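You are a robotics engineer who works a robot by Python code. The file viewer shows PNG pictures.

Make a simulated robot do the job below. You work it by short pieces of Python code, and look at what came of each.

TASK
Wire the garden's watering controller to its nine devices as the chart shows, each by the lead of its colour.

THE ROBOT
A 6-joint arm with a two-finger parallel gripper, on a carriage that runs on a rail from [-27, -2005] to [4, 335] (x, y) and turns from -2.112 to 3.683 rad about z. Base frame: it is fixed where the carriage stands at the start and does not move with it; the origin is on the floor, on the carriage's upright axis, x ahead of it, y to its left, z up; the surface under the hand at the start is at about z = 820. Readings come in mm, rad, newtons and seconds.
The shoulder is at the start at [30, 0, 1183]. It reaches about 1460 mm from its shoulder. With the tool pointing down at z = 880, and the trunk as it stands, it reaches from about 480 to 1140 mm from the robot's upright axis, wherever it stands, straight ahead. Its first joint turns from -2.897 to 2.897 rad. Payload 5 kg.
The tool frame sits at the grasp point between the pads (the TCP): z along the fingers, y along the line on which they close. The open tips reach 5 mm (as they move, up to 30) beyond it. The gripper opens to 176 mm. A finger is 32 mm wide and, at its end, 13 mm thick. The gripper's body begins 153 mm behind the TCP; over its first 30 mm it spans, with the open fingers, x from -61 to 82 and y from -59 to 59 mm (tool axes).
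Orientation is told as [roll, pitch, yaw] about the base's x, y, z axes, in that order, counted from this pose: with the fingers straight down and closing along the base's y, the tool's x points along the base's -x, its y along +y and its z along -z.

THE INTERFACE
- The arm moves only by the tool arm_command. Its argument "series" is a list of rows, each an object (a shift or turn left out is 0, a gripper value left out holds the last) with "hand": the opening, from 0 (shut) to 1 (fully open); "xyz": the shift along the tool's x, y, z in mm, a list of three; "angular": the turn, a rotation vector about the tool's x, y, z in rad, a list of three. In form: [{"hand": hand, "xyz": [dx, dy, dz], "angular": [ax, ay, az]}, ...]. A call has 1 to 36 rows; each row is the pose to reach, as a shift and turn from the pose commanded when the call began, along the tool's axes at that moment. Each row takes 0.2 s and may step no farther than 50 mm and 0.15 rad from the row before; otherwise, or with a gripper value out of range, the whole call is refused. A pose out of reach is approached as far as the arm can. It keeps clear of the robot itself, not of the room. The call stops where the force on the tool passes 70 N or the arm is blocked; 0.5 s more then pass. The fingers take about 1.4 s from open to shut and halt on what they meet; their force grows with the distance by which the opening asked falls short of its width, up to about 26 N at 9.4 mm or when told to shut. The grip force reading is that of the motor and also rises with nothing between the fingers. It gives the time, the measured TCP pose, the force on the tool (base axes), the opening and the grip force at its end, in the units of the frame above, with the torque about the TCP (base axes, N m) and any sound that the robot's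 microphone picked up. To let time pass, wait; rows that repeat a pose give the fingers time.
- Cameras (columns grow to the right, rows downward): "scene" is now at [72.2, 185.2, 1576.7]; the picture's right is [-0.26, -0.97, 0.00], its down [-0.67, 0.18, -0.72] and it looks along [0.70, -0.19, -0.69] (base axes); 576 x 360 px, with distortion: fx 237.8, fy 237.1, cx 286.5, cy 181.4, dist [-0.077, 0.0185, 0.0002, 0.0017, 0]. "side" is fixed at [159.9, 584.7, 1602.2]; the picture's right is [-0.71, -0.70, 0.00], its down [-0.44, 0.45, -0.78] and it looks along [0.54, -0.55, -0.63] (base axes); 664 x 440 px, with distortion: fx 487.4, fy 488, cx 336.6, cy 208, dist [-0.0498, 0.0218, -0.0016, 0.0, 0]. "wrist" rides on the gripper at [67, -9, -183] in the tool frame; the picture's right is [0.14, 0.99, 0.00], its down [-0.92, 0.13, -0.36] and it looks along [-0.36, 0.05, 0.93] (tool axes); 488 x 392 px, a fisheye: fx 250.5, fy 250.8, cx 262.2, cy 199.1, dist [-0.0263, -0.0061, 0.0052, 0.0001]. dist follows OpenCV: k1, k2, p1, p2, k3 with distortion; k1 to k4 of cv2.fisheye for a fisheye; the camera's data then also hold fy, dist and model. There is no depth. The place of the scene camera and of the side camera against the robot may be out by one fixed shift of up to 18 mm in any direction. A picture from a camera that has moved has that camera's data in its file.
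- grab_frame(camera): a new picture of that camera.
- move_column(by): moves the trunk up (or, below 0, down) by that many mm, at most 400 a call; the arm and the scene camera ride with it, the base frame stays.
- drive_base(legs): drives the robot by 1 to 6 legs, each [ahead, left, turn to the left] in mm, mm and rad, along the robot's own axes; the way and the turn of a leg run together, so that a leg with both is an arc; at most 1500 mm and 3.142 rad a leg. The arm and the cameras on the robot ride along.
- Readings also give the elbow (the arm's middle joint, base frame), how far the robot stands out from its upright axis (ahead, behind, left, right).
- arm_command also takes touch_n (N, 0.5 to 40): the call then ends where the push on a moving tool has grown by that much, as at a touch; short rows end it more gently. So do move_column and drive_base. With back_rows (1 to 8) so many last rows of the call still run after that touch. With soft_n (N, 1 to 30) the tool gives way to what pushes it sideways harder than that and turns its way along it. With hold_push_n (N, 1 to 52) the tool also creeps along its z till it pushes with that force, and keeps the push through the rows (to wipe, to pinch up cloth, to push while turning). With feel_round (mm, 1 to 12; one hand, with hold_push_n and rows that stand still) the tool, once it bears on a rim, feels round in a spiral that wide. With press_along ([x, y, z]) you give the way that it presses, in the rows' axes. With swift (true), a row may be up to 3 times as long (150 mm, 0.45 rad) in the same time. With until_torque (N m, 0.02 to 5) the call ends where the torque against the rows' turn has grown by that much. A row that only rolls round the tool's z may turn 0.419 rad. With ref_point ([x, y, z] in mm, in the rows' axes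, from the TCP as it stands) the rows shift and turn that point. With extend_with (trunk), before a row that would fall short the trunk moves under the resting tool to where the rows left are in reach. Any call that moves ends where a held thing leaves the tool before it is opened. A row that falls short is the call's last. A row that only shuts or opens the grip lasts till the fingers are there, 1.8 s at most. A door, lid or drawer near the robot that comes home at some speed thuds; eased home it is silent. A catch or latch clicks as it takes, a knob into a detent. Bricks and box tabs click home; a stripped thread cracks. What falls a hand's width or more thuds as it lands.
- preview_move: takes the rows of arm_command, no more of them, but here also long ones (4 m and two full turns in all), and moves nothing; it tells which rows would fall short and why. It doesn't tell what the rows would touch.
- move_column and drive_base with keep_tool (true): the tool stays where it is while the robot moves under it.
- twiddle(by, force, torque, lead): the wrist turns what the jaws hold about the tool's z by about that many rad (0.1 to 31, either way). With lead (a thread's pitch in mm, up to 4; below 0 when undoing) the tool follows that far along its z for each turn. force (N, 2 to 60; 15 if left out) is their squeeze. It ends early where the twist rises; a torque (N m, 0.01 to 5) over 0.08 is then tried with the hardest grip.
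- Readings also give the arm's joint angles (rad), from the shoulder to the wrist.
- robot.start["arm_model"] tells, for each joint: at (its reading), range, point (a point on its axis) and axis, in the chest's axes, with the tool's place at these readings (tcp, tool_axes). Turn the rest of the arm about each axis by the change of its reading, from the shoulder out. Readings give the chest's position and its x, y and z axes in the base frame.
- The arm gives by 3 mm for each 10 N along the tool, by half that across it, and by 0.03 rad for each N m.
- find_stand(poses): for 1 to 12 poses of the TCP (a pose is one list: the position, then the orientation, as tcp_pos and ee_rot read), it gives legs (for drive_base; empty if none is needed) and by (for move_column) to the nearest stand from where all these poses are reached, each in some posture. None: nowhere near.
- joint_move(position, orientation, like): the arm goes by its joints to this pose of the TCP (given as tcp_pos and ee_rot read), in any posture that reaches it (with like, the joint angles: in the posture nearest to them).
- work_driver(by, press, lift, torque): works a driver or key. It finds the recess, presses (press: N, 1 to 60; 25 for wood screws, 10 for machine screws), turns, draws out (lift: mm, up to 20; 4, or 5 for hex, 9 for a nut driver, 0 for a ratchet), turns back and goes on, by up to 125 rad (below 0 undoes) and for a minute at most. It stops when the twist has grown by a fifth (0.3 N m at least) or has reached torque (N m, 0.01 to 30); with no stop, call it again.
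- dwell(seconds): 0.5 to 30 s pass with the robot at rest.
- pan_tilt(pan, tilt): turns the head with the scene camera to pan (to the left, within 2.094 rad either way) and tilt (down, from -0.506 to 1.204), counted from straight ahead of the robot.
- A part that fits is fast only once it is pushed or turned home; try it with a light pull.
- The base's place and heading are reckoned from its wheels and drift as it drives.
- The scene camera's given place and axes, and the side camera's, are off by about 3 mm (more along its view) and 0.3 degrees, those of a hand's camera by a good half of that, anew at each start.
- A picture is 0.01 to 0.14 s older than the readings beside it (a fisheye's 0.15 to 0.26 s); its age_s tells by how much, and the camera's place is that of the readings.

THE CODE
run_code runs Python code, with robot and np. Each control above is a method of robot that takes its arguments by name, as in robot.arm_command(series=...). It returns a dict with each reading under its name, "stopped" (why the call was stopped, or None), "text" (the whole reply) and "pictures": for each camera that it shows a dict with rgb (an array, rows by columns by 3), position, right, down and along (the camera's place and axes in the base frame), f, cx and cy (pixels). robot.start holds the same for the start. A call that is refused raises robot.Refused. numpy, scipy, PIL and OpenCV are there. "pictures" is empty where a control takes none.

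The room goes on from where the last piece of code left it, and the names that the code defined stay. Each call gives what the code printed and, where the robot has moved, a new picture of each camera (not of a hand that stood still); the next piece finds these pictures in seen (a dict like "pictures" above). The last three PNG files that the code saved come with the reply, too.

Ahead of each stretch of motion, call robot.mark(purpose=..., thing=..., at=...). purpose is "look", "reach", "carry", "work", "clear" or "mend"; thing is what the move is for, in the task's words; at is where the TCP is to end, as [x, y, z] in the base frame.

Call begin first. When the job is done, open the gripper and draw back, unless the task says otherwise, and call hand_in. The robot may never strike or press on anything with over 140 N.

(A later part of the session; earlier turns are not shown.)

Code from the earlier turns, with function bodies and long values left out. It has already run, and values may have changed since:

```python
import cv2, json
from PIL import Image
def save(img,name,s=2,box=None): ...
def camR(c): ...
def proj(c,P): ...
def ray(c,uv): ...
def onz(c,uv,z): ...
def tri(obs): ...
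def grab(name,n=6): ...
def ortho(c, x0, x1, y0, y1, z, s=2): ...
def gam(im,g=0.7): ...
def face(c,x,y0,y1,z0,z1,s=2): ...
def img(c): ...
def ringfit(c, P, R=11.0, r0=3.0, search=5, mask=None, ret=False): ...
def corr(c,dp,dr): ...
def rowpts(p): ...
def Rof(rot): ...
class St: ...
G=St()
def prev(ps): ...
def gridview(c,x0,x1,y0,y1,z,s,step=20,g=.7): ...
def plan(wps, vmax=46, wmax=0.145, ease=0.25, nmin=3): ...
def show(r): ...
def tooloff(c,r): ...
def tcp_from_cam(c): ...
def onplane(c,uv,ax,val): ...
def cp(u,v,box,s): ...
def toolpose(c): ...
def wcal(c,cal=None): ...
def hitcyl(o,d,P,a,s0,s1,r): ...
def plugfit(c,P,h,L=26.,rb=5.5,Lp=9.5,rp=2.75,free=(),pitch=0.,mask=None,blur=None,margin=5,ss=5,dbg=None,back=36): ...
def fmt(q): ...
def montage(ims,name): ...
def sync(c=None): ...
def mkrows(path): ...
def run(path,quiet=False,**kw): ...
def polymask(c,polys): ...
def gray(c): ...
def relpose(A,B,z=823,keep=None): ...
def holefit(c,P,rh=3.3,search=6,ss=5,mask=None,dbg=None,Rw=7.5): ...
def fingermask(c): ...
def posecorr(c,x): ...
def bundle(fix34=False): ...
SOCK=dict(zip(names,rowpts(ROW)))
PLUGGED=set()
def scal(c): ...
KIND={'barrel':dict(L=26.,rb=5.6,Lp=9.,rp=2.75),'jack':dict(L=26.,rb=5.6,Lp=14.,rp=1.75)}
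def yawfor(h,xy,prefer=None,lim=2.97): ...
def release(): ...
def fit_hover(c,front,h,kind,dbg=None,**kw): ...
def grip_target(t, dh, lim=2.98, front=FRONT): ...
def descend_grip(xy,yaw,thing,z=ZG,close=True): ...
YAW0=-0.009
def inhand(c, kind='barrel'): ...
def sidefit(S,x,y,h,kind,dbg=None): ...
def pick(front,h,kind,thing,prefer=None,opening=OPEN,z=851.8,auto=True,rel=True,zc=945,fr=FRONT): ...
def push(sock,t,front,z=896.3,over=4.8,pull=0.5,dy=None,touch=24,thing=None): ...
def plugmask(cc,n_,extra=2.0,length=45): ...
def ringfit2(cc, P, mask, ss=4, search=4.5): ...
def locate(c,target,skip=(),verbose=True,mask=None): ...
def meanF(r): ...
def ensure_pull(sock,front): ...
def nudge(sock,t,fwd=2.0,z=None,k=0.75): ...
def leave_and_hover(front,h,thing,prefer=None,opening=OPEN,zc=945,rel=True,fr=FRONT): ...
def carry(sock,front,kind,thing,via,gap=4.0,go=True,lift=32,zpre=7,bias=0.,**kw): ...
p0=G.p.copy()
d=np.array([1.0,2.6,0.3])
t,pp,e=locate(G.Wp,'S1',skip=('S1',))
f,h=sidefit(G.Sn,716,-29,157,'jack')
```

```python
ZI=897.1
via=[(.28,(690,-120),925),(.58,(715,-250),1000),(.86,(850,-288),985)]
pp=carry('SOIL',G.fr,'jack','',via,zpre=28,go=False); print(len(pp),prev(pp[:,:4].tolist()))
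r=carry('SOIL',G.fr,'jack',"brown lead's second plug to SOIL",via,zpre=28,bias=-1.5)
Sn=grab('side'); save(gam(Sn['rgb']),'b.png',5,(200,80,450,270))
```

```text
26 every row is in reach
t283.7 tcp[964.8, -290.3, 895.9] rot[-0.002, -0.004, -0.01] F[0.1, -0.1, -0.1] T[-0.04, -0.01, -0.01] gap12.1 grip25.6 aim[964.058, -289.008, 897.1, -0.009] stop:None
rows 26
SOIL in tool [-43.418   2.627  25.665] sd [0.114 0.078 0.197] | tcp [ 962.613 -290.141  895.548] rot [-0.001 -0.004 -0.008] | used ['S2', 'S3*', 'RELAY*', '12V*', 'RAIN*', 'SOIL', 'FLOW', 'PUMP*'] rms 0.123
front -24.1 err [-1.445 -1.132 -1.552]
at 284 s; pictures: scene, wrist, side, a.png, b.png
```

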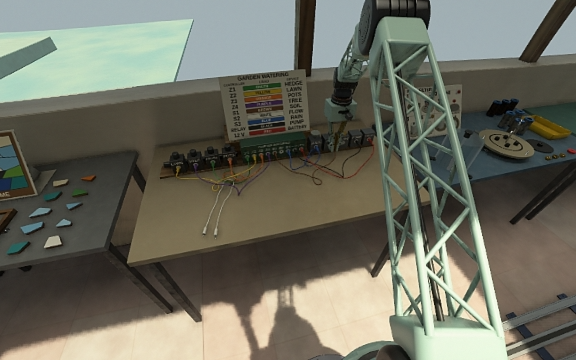

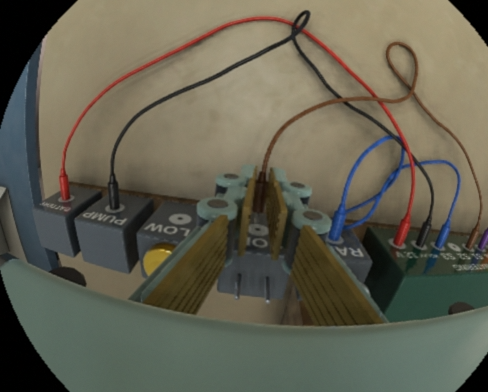

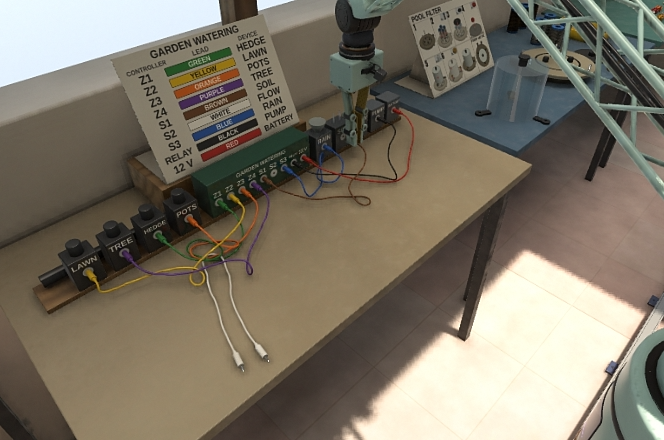

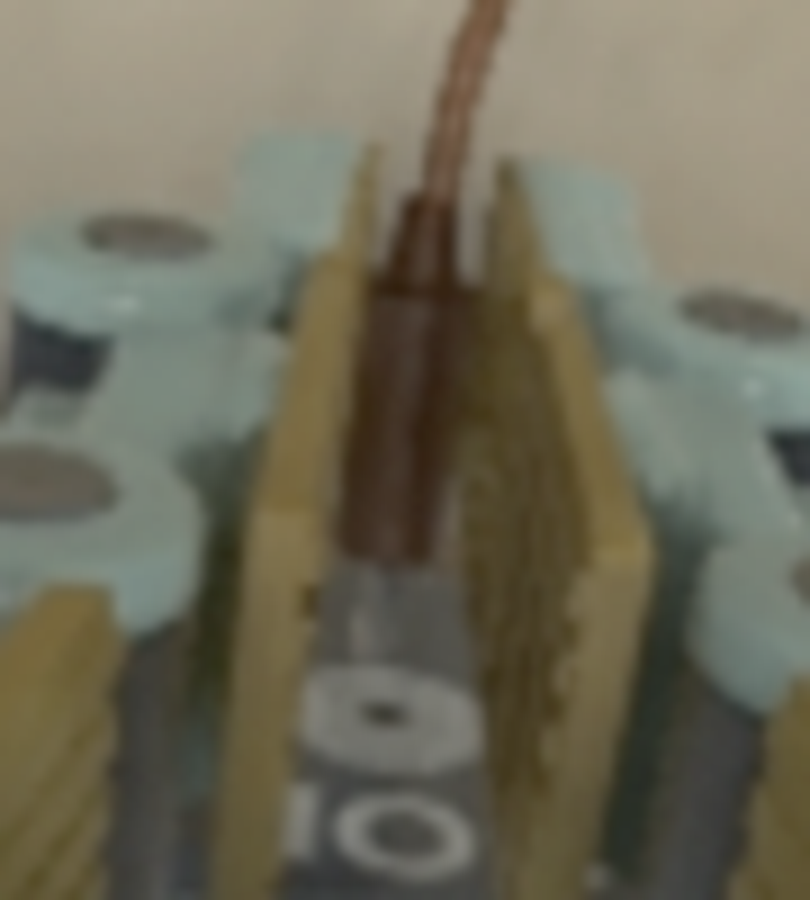

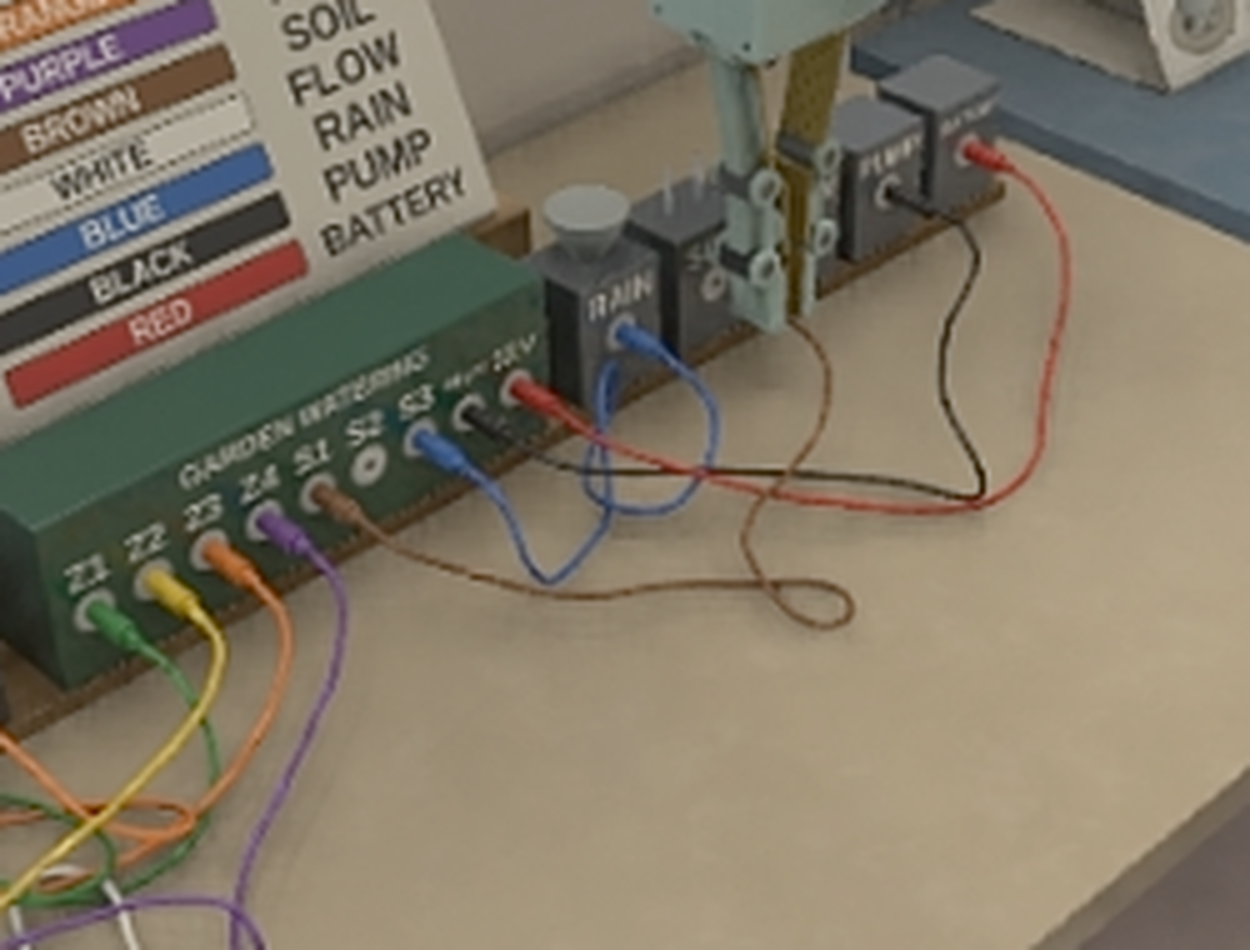

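```python
def ease(sock,d):
    p0=G.p.copy(); d=np.array(d,float); robot.mark(purpose='work',thing=f'line the pin up with {sock}',at=(p0+d).tolist())
    run([[*(p0+k*d),YAW0,0] for k in(.25,.55,.82,1.)])
    G.Wp=grab('wrist'); t,pp,e=locate(G.Wp,sock,skip=(sock,)); print('err',pp-G.p); save(gam(G.Wp['rgb']),'a.png',9,(215,150,305,250)); return t
t=ease('SOIL',[2.8,2.1,0.2])
if abs(t[1])<.8 and abs(t[2]-26.3)<.9:
    r,Wq,t2=push('SOIL',t,-24.3,z=G.p[2]+.5*(26.3-t[2]),pull=1.1,dy=t[1]*.7)
    print(ensure_pull('SOIL',-24.3) if 'SOIL' in PLUGGED else None)
    Image.fromarray(gridview(scal(G.Sn),560,1020,-420,420,823.5,2.0,40)).save('b.png')
```

```text
t284.8 tcp[967.0, -287.2, 894.2] rot[-0.002, -0.004, -0.01] F[0.1, -0.9, 0.1] T[0.0, 0.0, -0.03] gap12.1 grip25.5 aim[966.858, -286.908, 897.3, -0.009] stop:None
SOIL in tool [-39.078  -0.487  25.552] sd [0.133 0.147 0.235] | tcp [ 966.974 -287.119  895.445] rot [-0.    -0.004 -0.007] | used ['S2', 'S3*', 'RELAY*', '12V*', 'FLOW', 'PUMP*'] rms 0.077
err [ 0.117 -0.211 -1.855]
t287.5 tcp[981.4, -289.3, 895.5] rot[-0.004, -0.007, -0.016] F[6.6, -4.0, -2.9] T[-0.1, -0.05, -0.15] gap12.1 grip25.7 aim[980.459, -287.372, 897.674, -0.009] stop:None
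   ['mean force: [5.62, -4.47, -2.73]', 'heard: snap']
SOIL in tool [-24.183  -0.008  26.204] sd [0.116 0.143 0.227] | tcp [ 981.774 -287.42   896.075] rot [-0.005 -0.008 -0.013] | used ['S3*', 'RELAY*', '12V*', 'RAIN*', 'FLOW', 'PUMP*'] rms 0.108
front edge -24.3 hole plane -24.2
SEATED SOIL
True
at 288 s; pictures: scene, wrist, side, a.png, b.png
```

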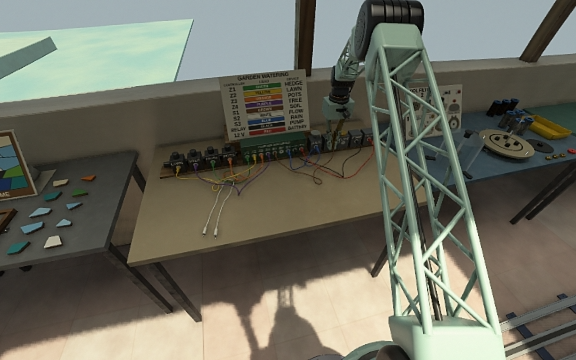

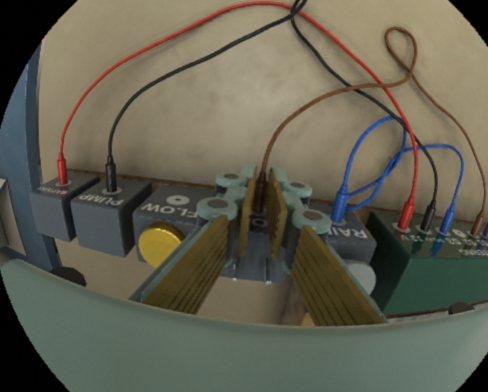

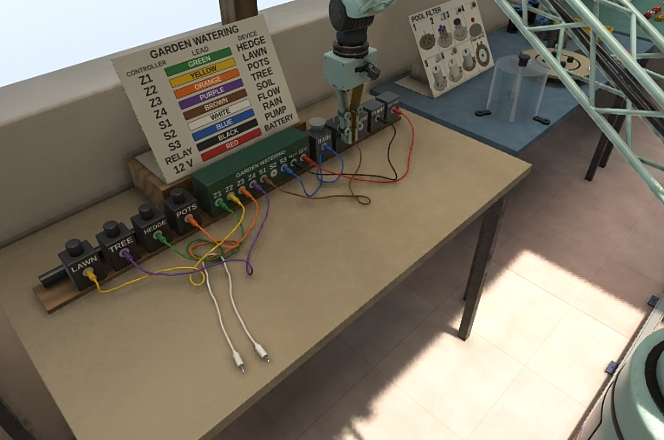

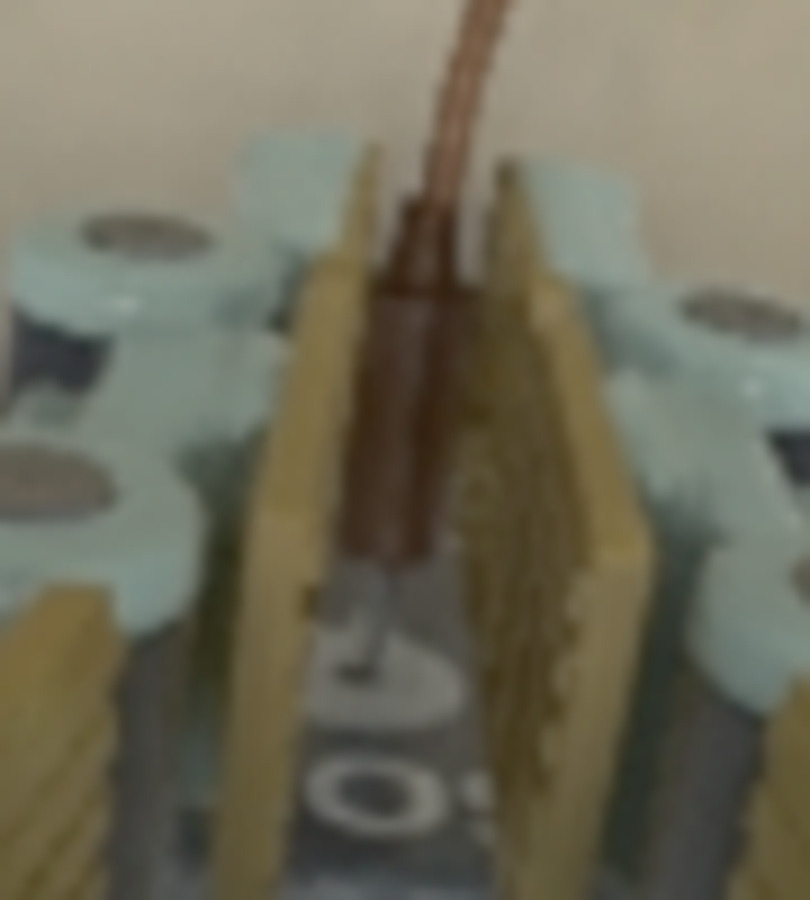

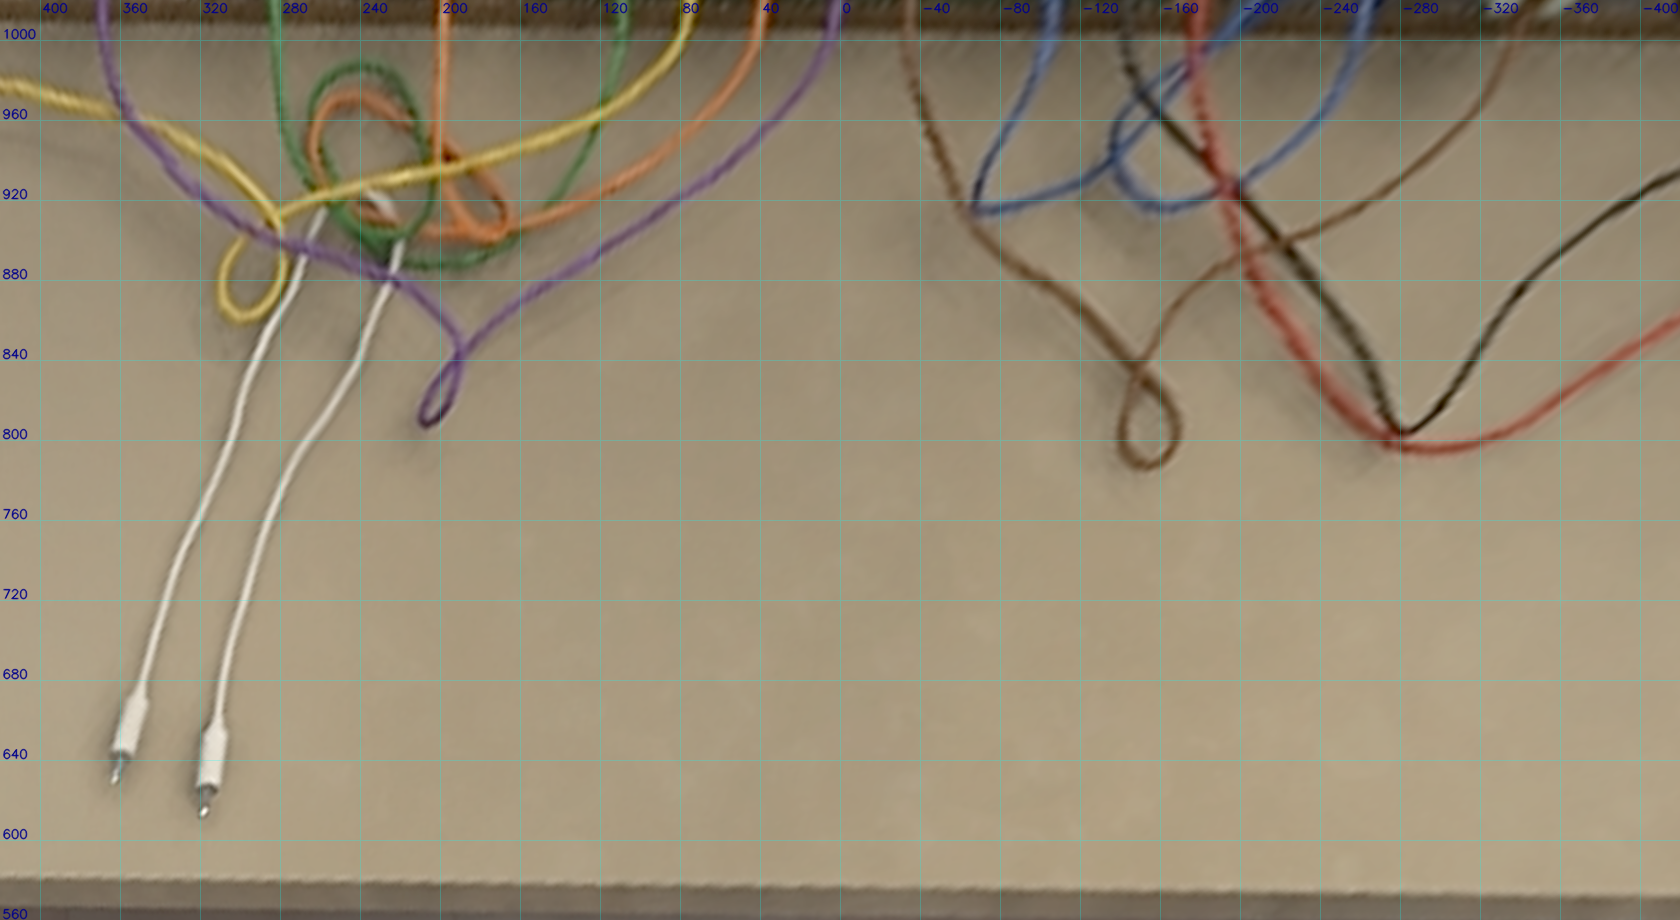

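```python
print(G.p,G.yaw,G.hand)
print(SOCK)
S=grab('side'); C=grab('scene')
from PIL import Image
save(S['rgb'],'side.png',2)
save(C['rgb'],'scene.png',2)
```

```text
[ 980.459 -287.372  897.674] -0.009 0.0
{'LAWN': array([1014.706,  462.064,  870.06 ]), 'TREE': array([1013.794,  382.069,  870.06 ]), 'HEDGE': array([1012.882,  302.075,  870.06 ]), 'POTS': array([1011.97,  222.08,  870.06]), 'Z1': array([1011.012,  138.085,  870.06 ]), 'Z2': array([1010.625,  104.087,  870.06 ]), 'Z3': array([1010.237,   70.09 ,  870.06 ]), 'Z4': array([1009.85 ,   36.092,  870.06 ]), 'S1': array([1009.462,    2.094,  870.06 ]), 'S2': array([1009.074,  -31.904,  870.06 ]), 'S3': array([1008.687,  -65.902,  870.06 ]), 'RELAY': array([1008.299,  -99.899,  870.06 ]), '12V': array([1007.911, -133.897,  870.06 ]), 'RAIN': array([1007.011, -212.892,  870.06 ]), 'SOIL': array([1006.156, -287.887,  870.06 ]), 'FLOW': array([1005.301, -362.882,  870.06 ]), 'PUMP': array([1004.446, -437.877,  870.06 ]), 'BATTERY': array([1003.591, -512.872,  870.06 ])}
at 288 s; pictures: side.png, scene.png
```

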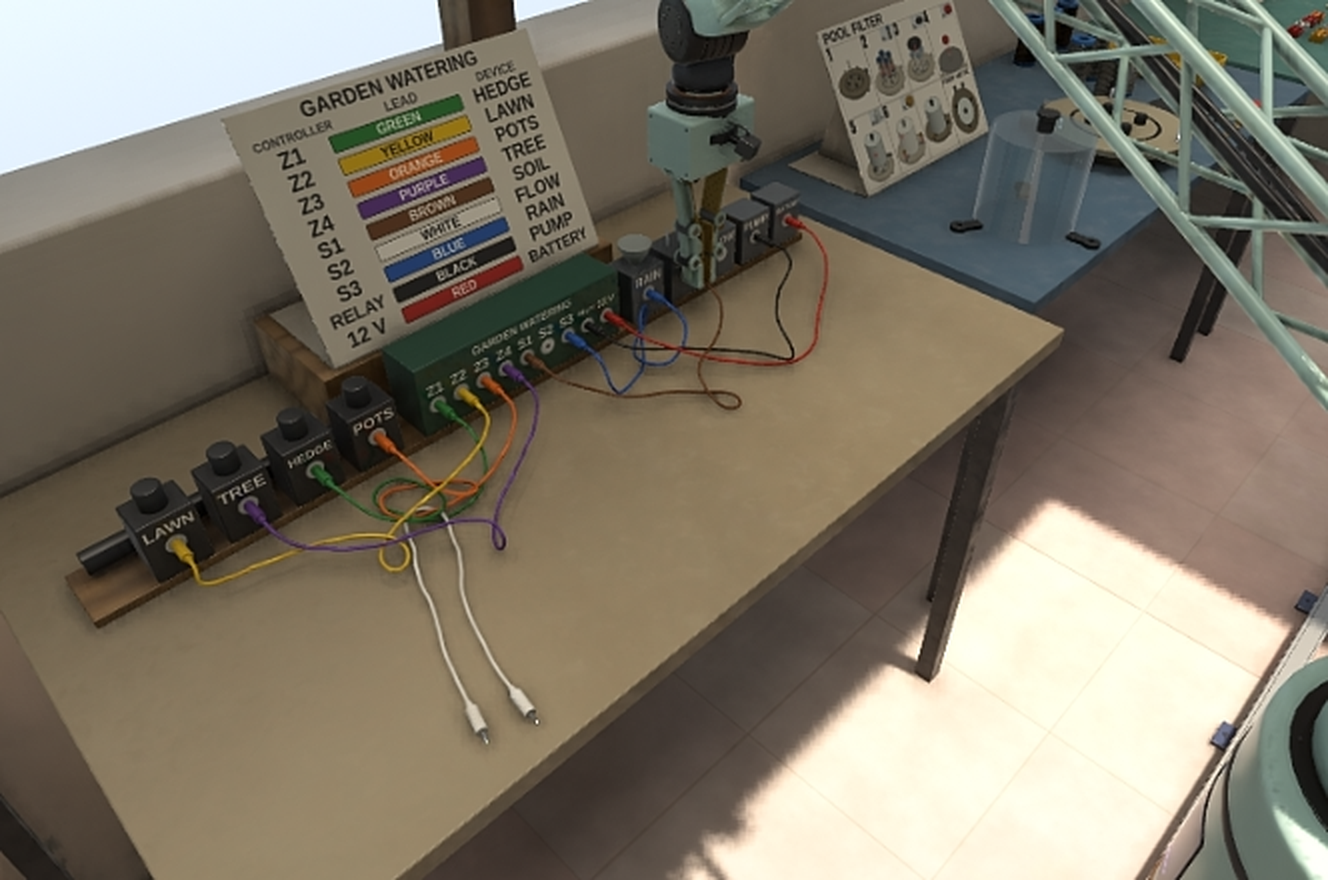

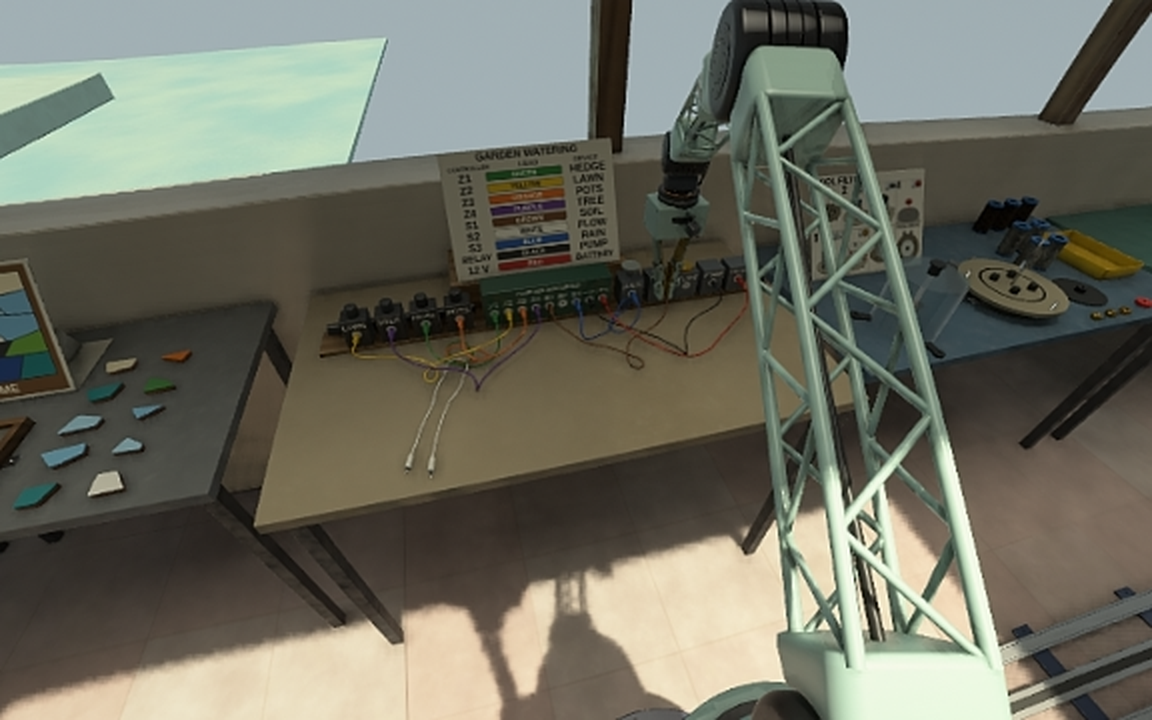

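```python
acc=np.mean([grab('side')['rgb'].astype(float) for _ in range(6)],0)
S=grab('side'); S['rgb']=acc.astype(np.uint8)
save(gam(S['rgb']),'a.png',9,(165,190,285,300))
Image.fromarray(gridview(scal(S),560,1040,-120,500,823.5,2,50)).save('b.png')
print(KIND)
```

```text
{'barrel': {'L': 26.0, 'rb': 5.6, 'Lp': 9.0, 'rp': 2.75}, 'jack': {'L': 26.0, 'rb': 5.6, 'Lp': 14.0, 'rp': 1.75}}
at 288 s; pictures: a.png, b.png
```

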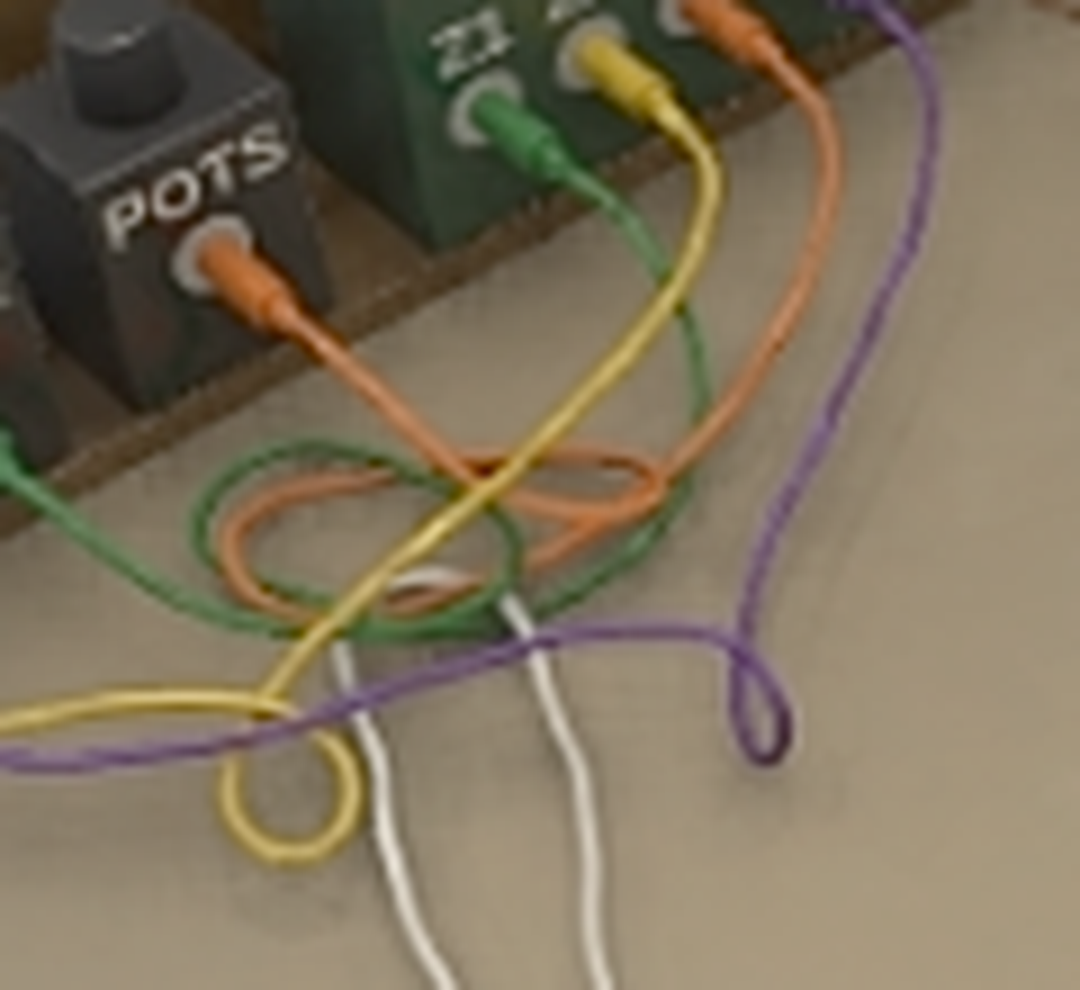

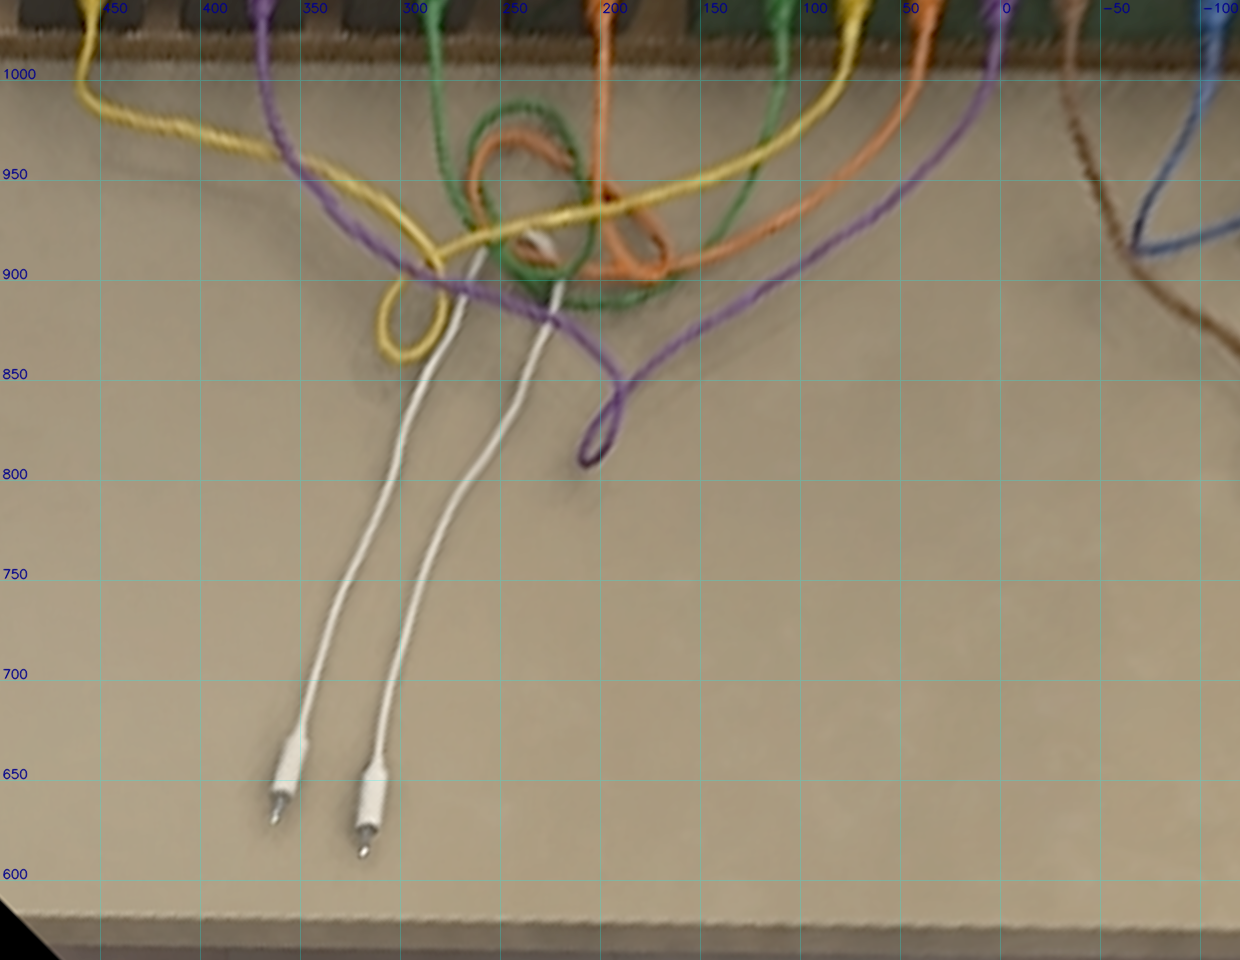

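```python
f,h=sidefit(S,627,317,175,'jack')
if h<0: h+=2*np.pi
r=pick(f,h,'jack','white lead',prefer=1,zc=965,z=851.4)
```

```text
side fit 625.3 316.4 171.8 rel 0.31
t294.1 tcp[648.2, 314.3, 882.7] rot[0.002, 0.002, 2.999] F[0.5, -0.3, -0.7] T[-0.02, -0.02, -0.01] gap27.8 grip0.1 aim[648.026, 313.174, 884.0, 2.999] stop:None
rows 24 yaw 2.999 plug heading 2.999 q7 -2.519
front 625.3 319.8 h 2.988 rel 0.34 in tool [-23.95   -1.473  57.91 ] dh -0.011 tcp(cam) [648.634 315.102 882.494]
shift [-0.767  1.349] turn -0.011 left over 0.0
t296.3 tcp[647.2, 315.0, 850.6] rot[-0.002, 0.001, 2.988] F[0.2, -0.6, 0.2] T[0.01, 0.0, 0.0] gap12.2 grip25.6 aim[647.259, 314.524, 851.4, 2.988] stop:None
front edge in hand -20.7 z cam 851.4547418308163
at 296 s; pictures: scene, wrist, side, a.png
```

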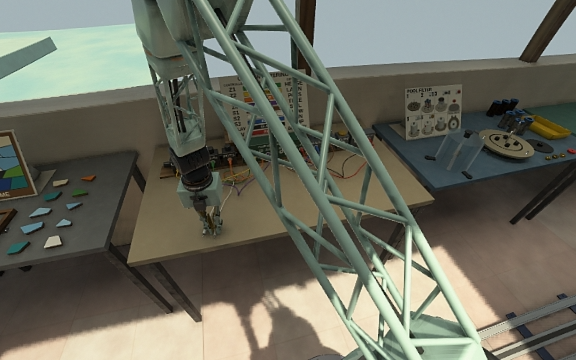

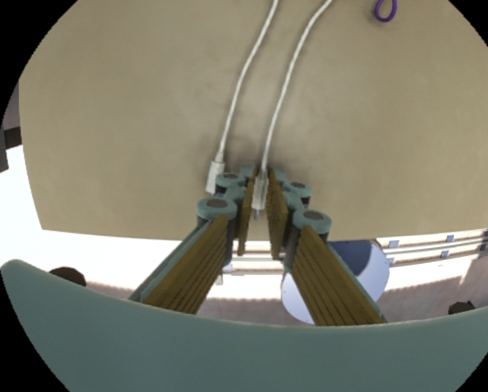

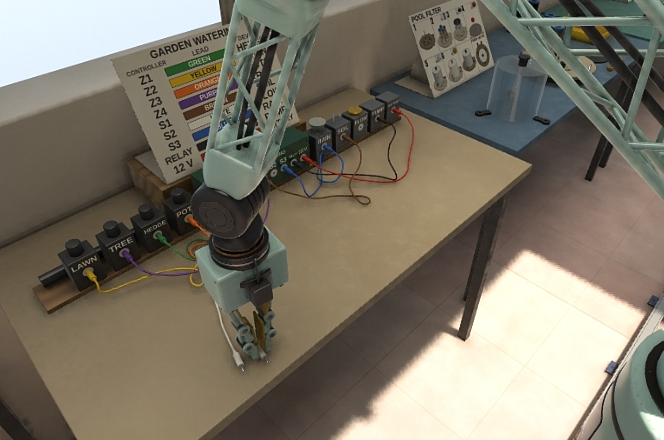

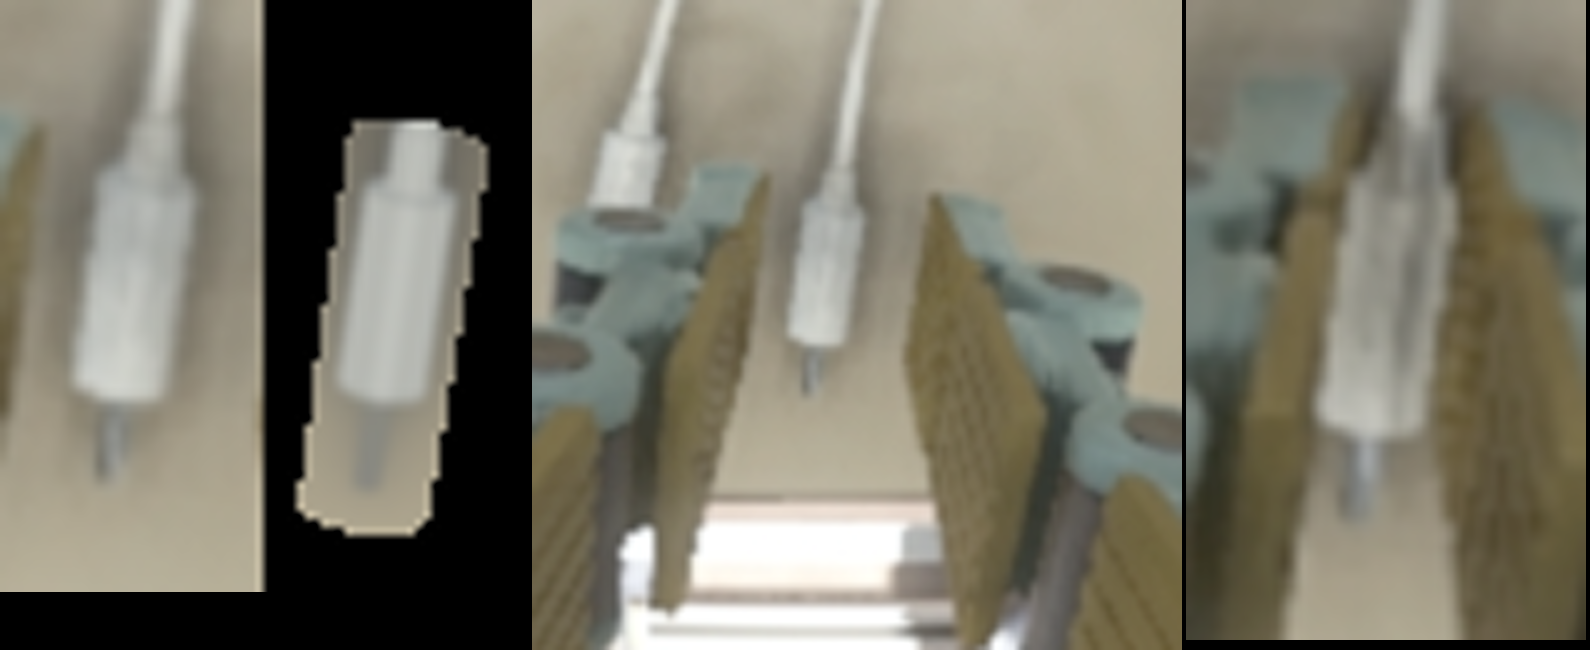

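```python
def axisprof(c,z=26.1,ys=(-3.8,-3,3,3.8)):
    p,R=toolpose(c); cc=wcal(c); xs=np.arange(-42,6,1.0)
    out=[]
    for x in xs:
        uv=proj(cc,np.array([p+R@np.array([x,y,z]) for y in ys]))
        v=[cv2.getRectSubPix(c['f32'].astype(np.float32),(1,1),(float(u),float(w)))[0,0] for u,w in uv]
        out.append(np.mean(v,0))
    return xs,np.array(out)
xs,o=axisprof(G.Wg)
for x,v in zip(xs,o):
    if -34<x<-14: print(x,np.round(v))
print(prev([[600,250,930,2.98],[560,100,970,2.9],[570,-80,980,2.7],[600,-280,980,2.4],[640,-520,980,2.1]]))
```

```text
-33.0 [119. 112.  93.]
-32.0 [115. 109.  90.]
-31.0 [111. 105.  87.]
-30.0 [107. 101.  84.]
-29.0 [102.  96.  80.]
-28.0 [98. 93. 77.]
-27.0 [96. 90. 76.]
-26.0 [94. 88. 74.]
-25.0 [90. 85. 71.]
-24.0 [94. 90. 76.]
-23.0 [120. 117. 105.]
-22.0 [149. 147. 135.]
-21.0 [153. 152. 141.]
-20.0 [150. 149. 139.]
-19.0 [148. 147. 136.]
-18.0 [145. 145. 133.]
-17.0 [141. 141. 129.]
-16.0 [137. 136. 124.]
-15.0 [132. 132. 119.]
every row is in reach
at 296 s; pictures: scene, wrist, side
```

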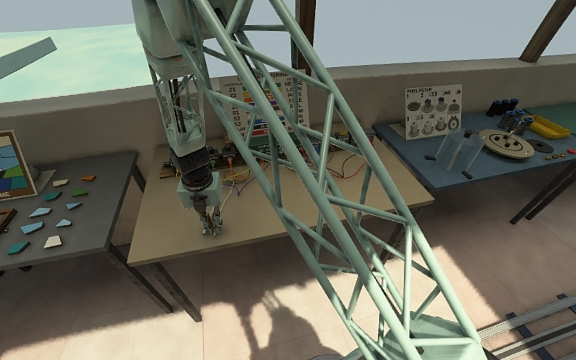

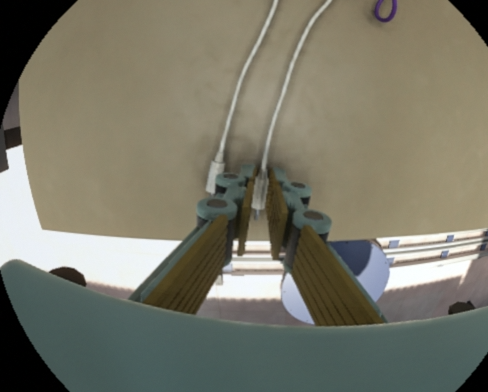

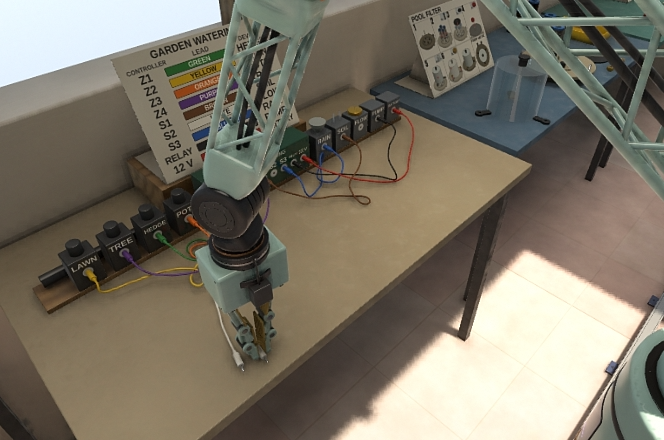

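```python
robot.mark(purpose='carry',thing='white lead, drawn out from under the others',at=[565,-70,975])
path=plan([[640,314,880,2.99,0],[590,270,935,3.0,0],[555,130,968,2.95,0],[565,-70,975,2.72,0]],vmax=26)
r=run(path); print(len(path))
S=grab('side'); save(gam(S['rgb']),'a.png',5,(130,170,380,400))
```

```text
t300.7 tcp[565.8, -71.1, 974.8] rot[-0.004, -0.003, 2.715] F[-0.1, 0.3, -1.0] T[0.04, -0.01, 0.04] gap12.2 grip25.5 aim[565.0, -70.0, 975.0, 2.72] stop:None
20
at 301 s; pictures: scene, wrist, side, a.png
```

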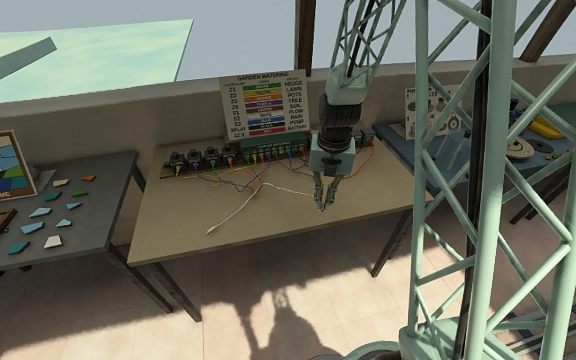

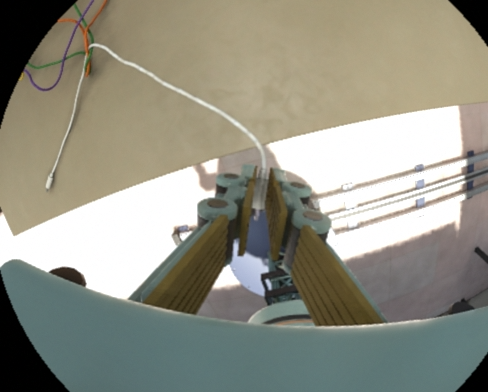

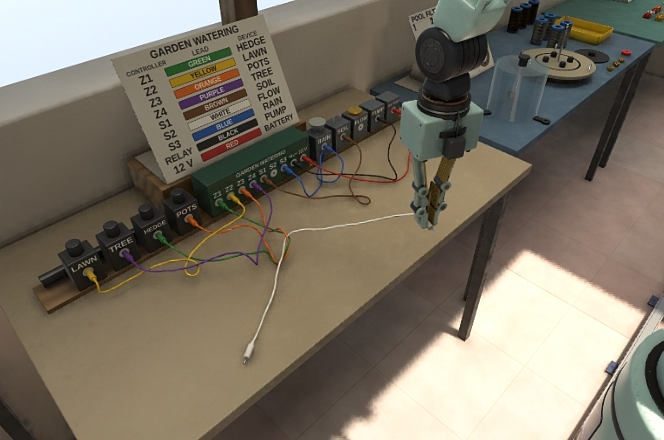

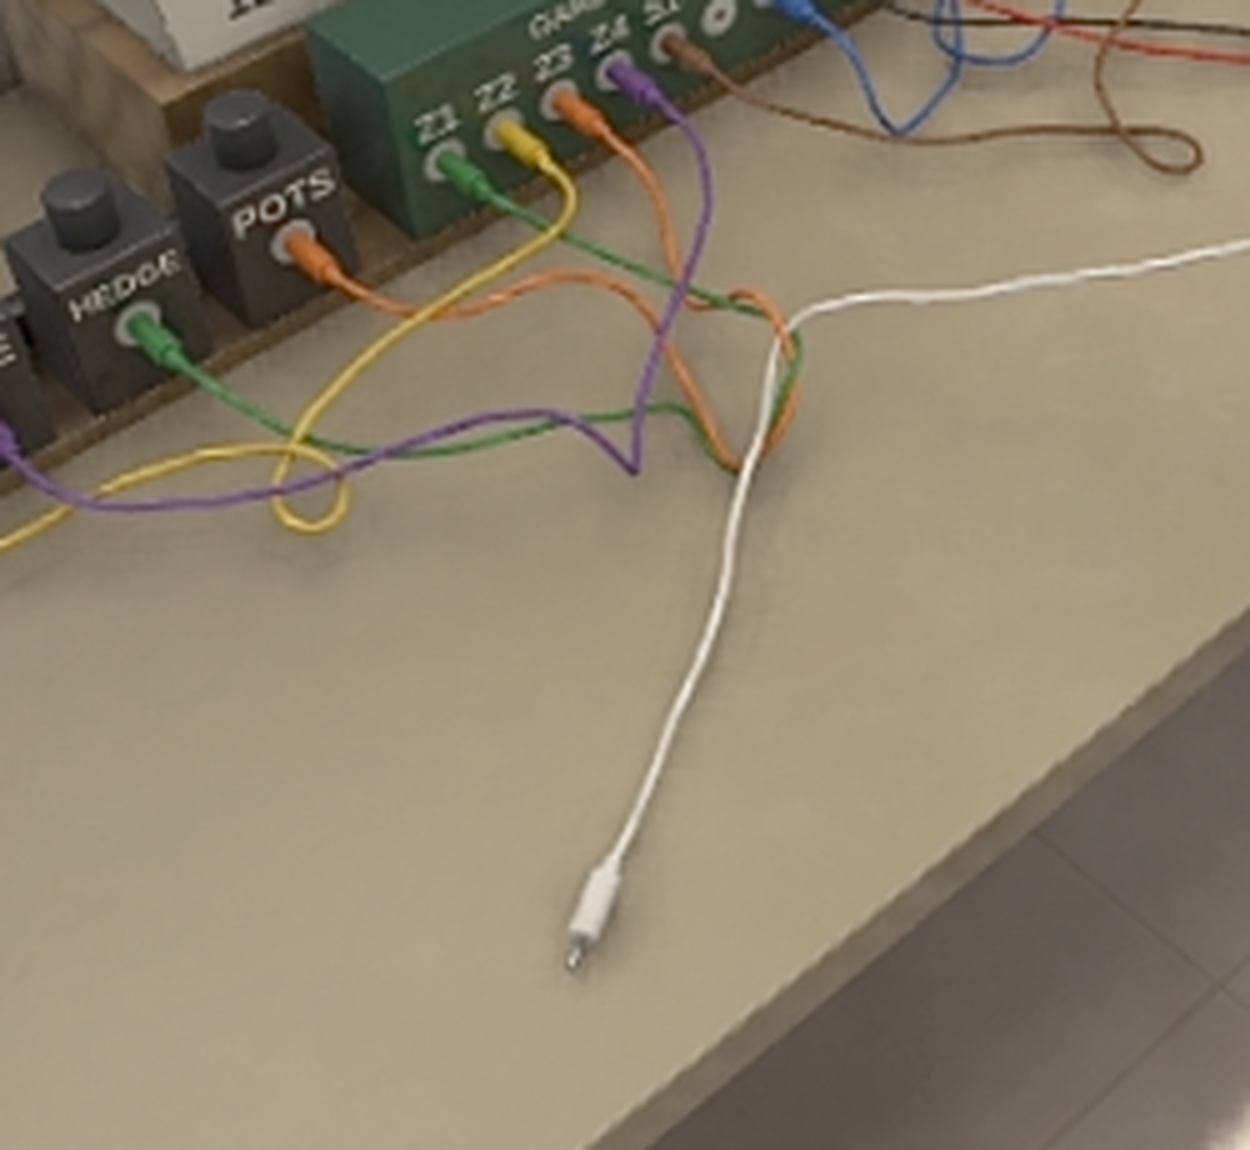

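```python
W=grab('wrist'); C=grab('scene')
save(gam(W['rgb']),'a.png',8,(30,0,160,130))
save(gam(S['rgb']),'b.png',14,(250,210,320,280))
save(gam(C['rgb']),'c.png',10,(220,150,310,220))
print(meanF(G.last))
```

```text
[-0.1  0.3 -1. ]
at 301 s; pictures: a.png, b.png, c.png
```

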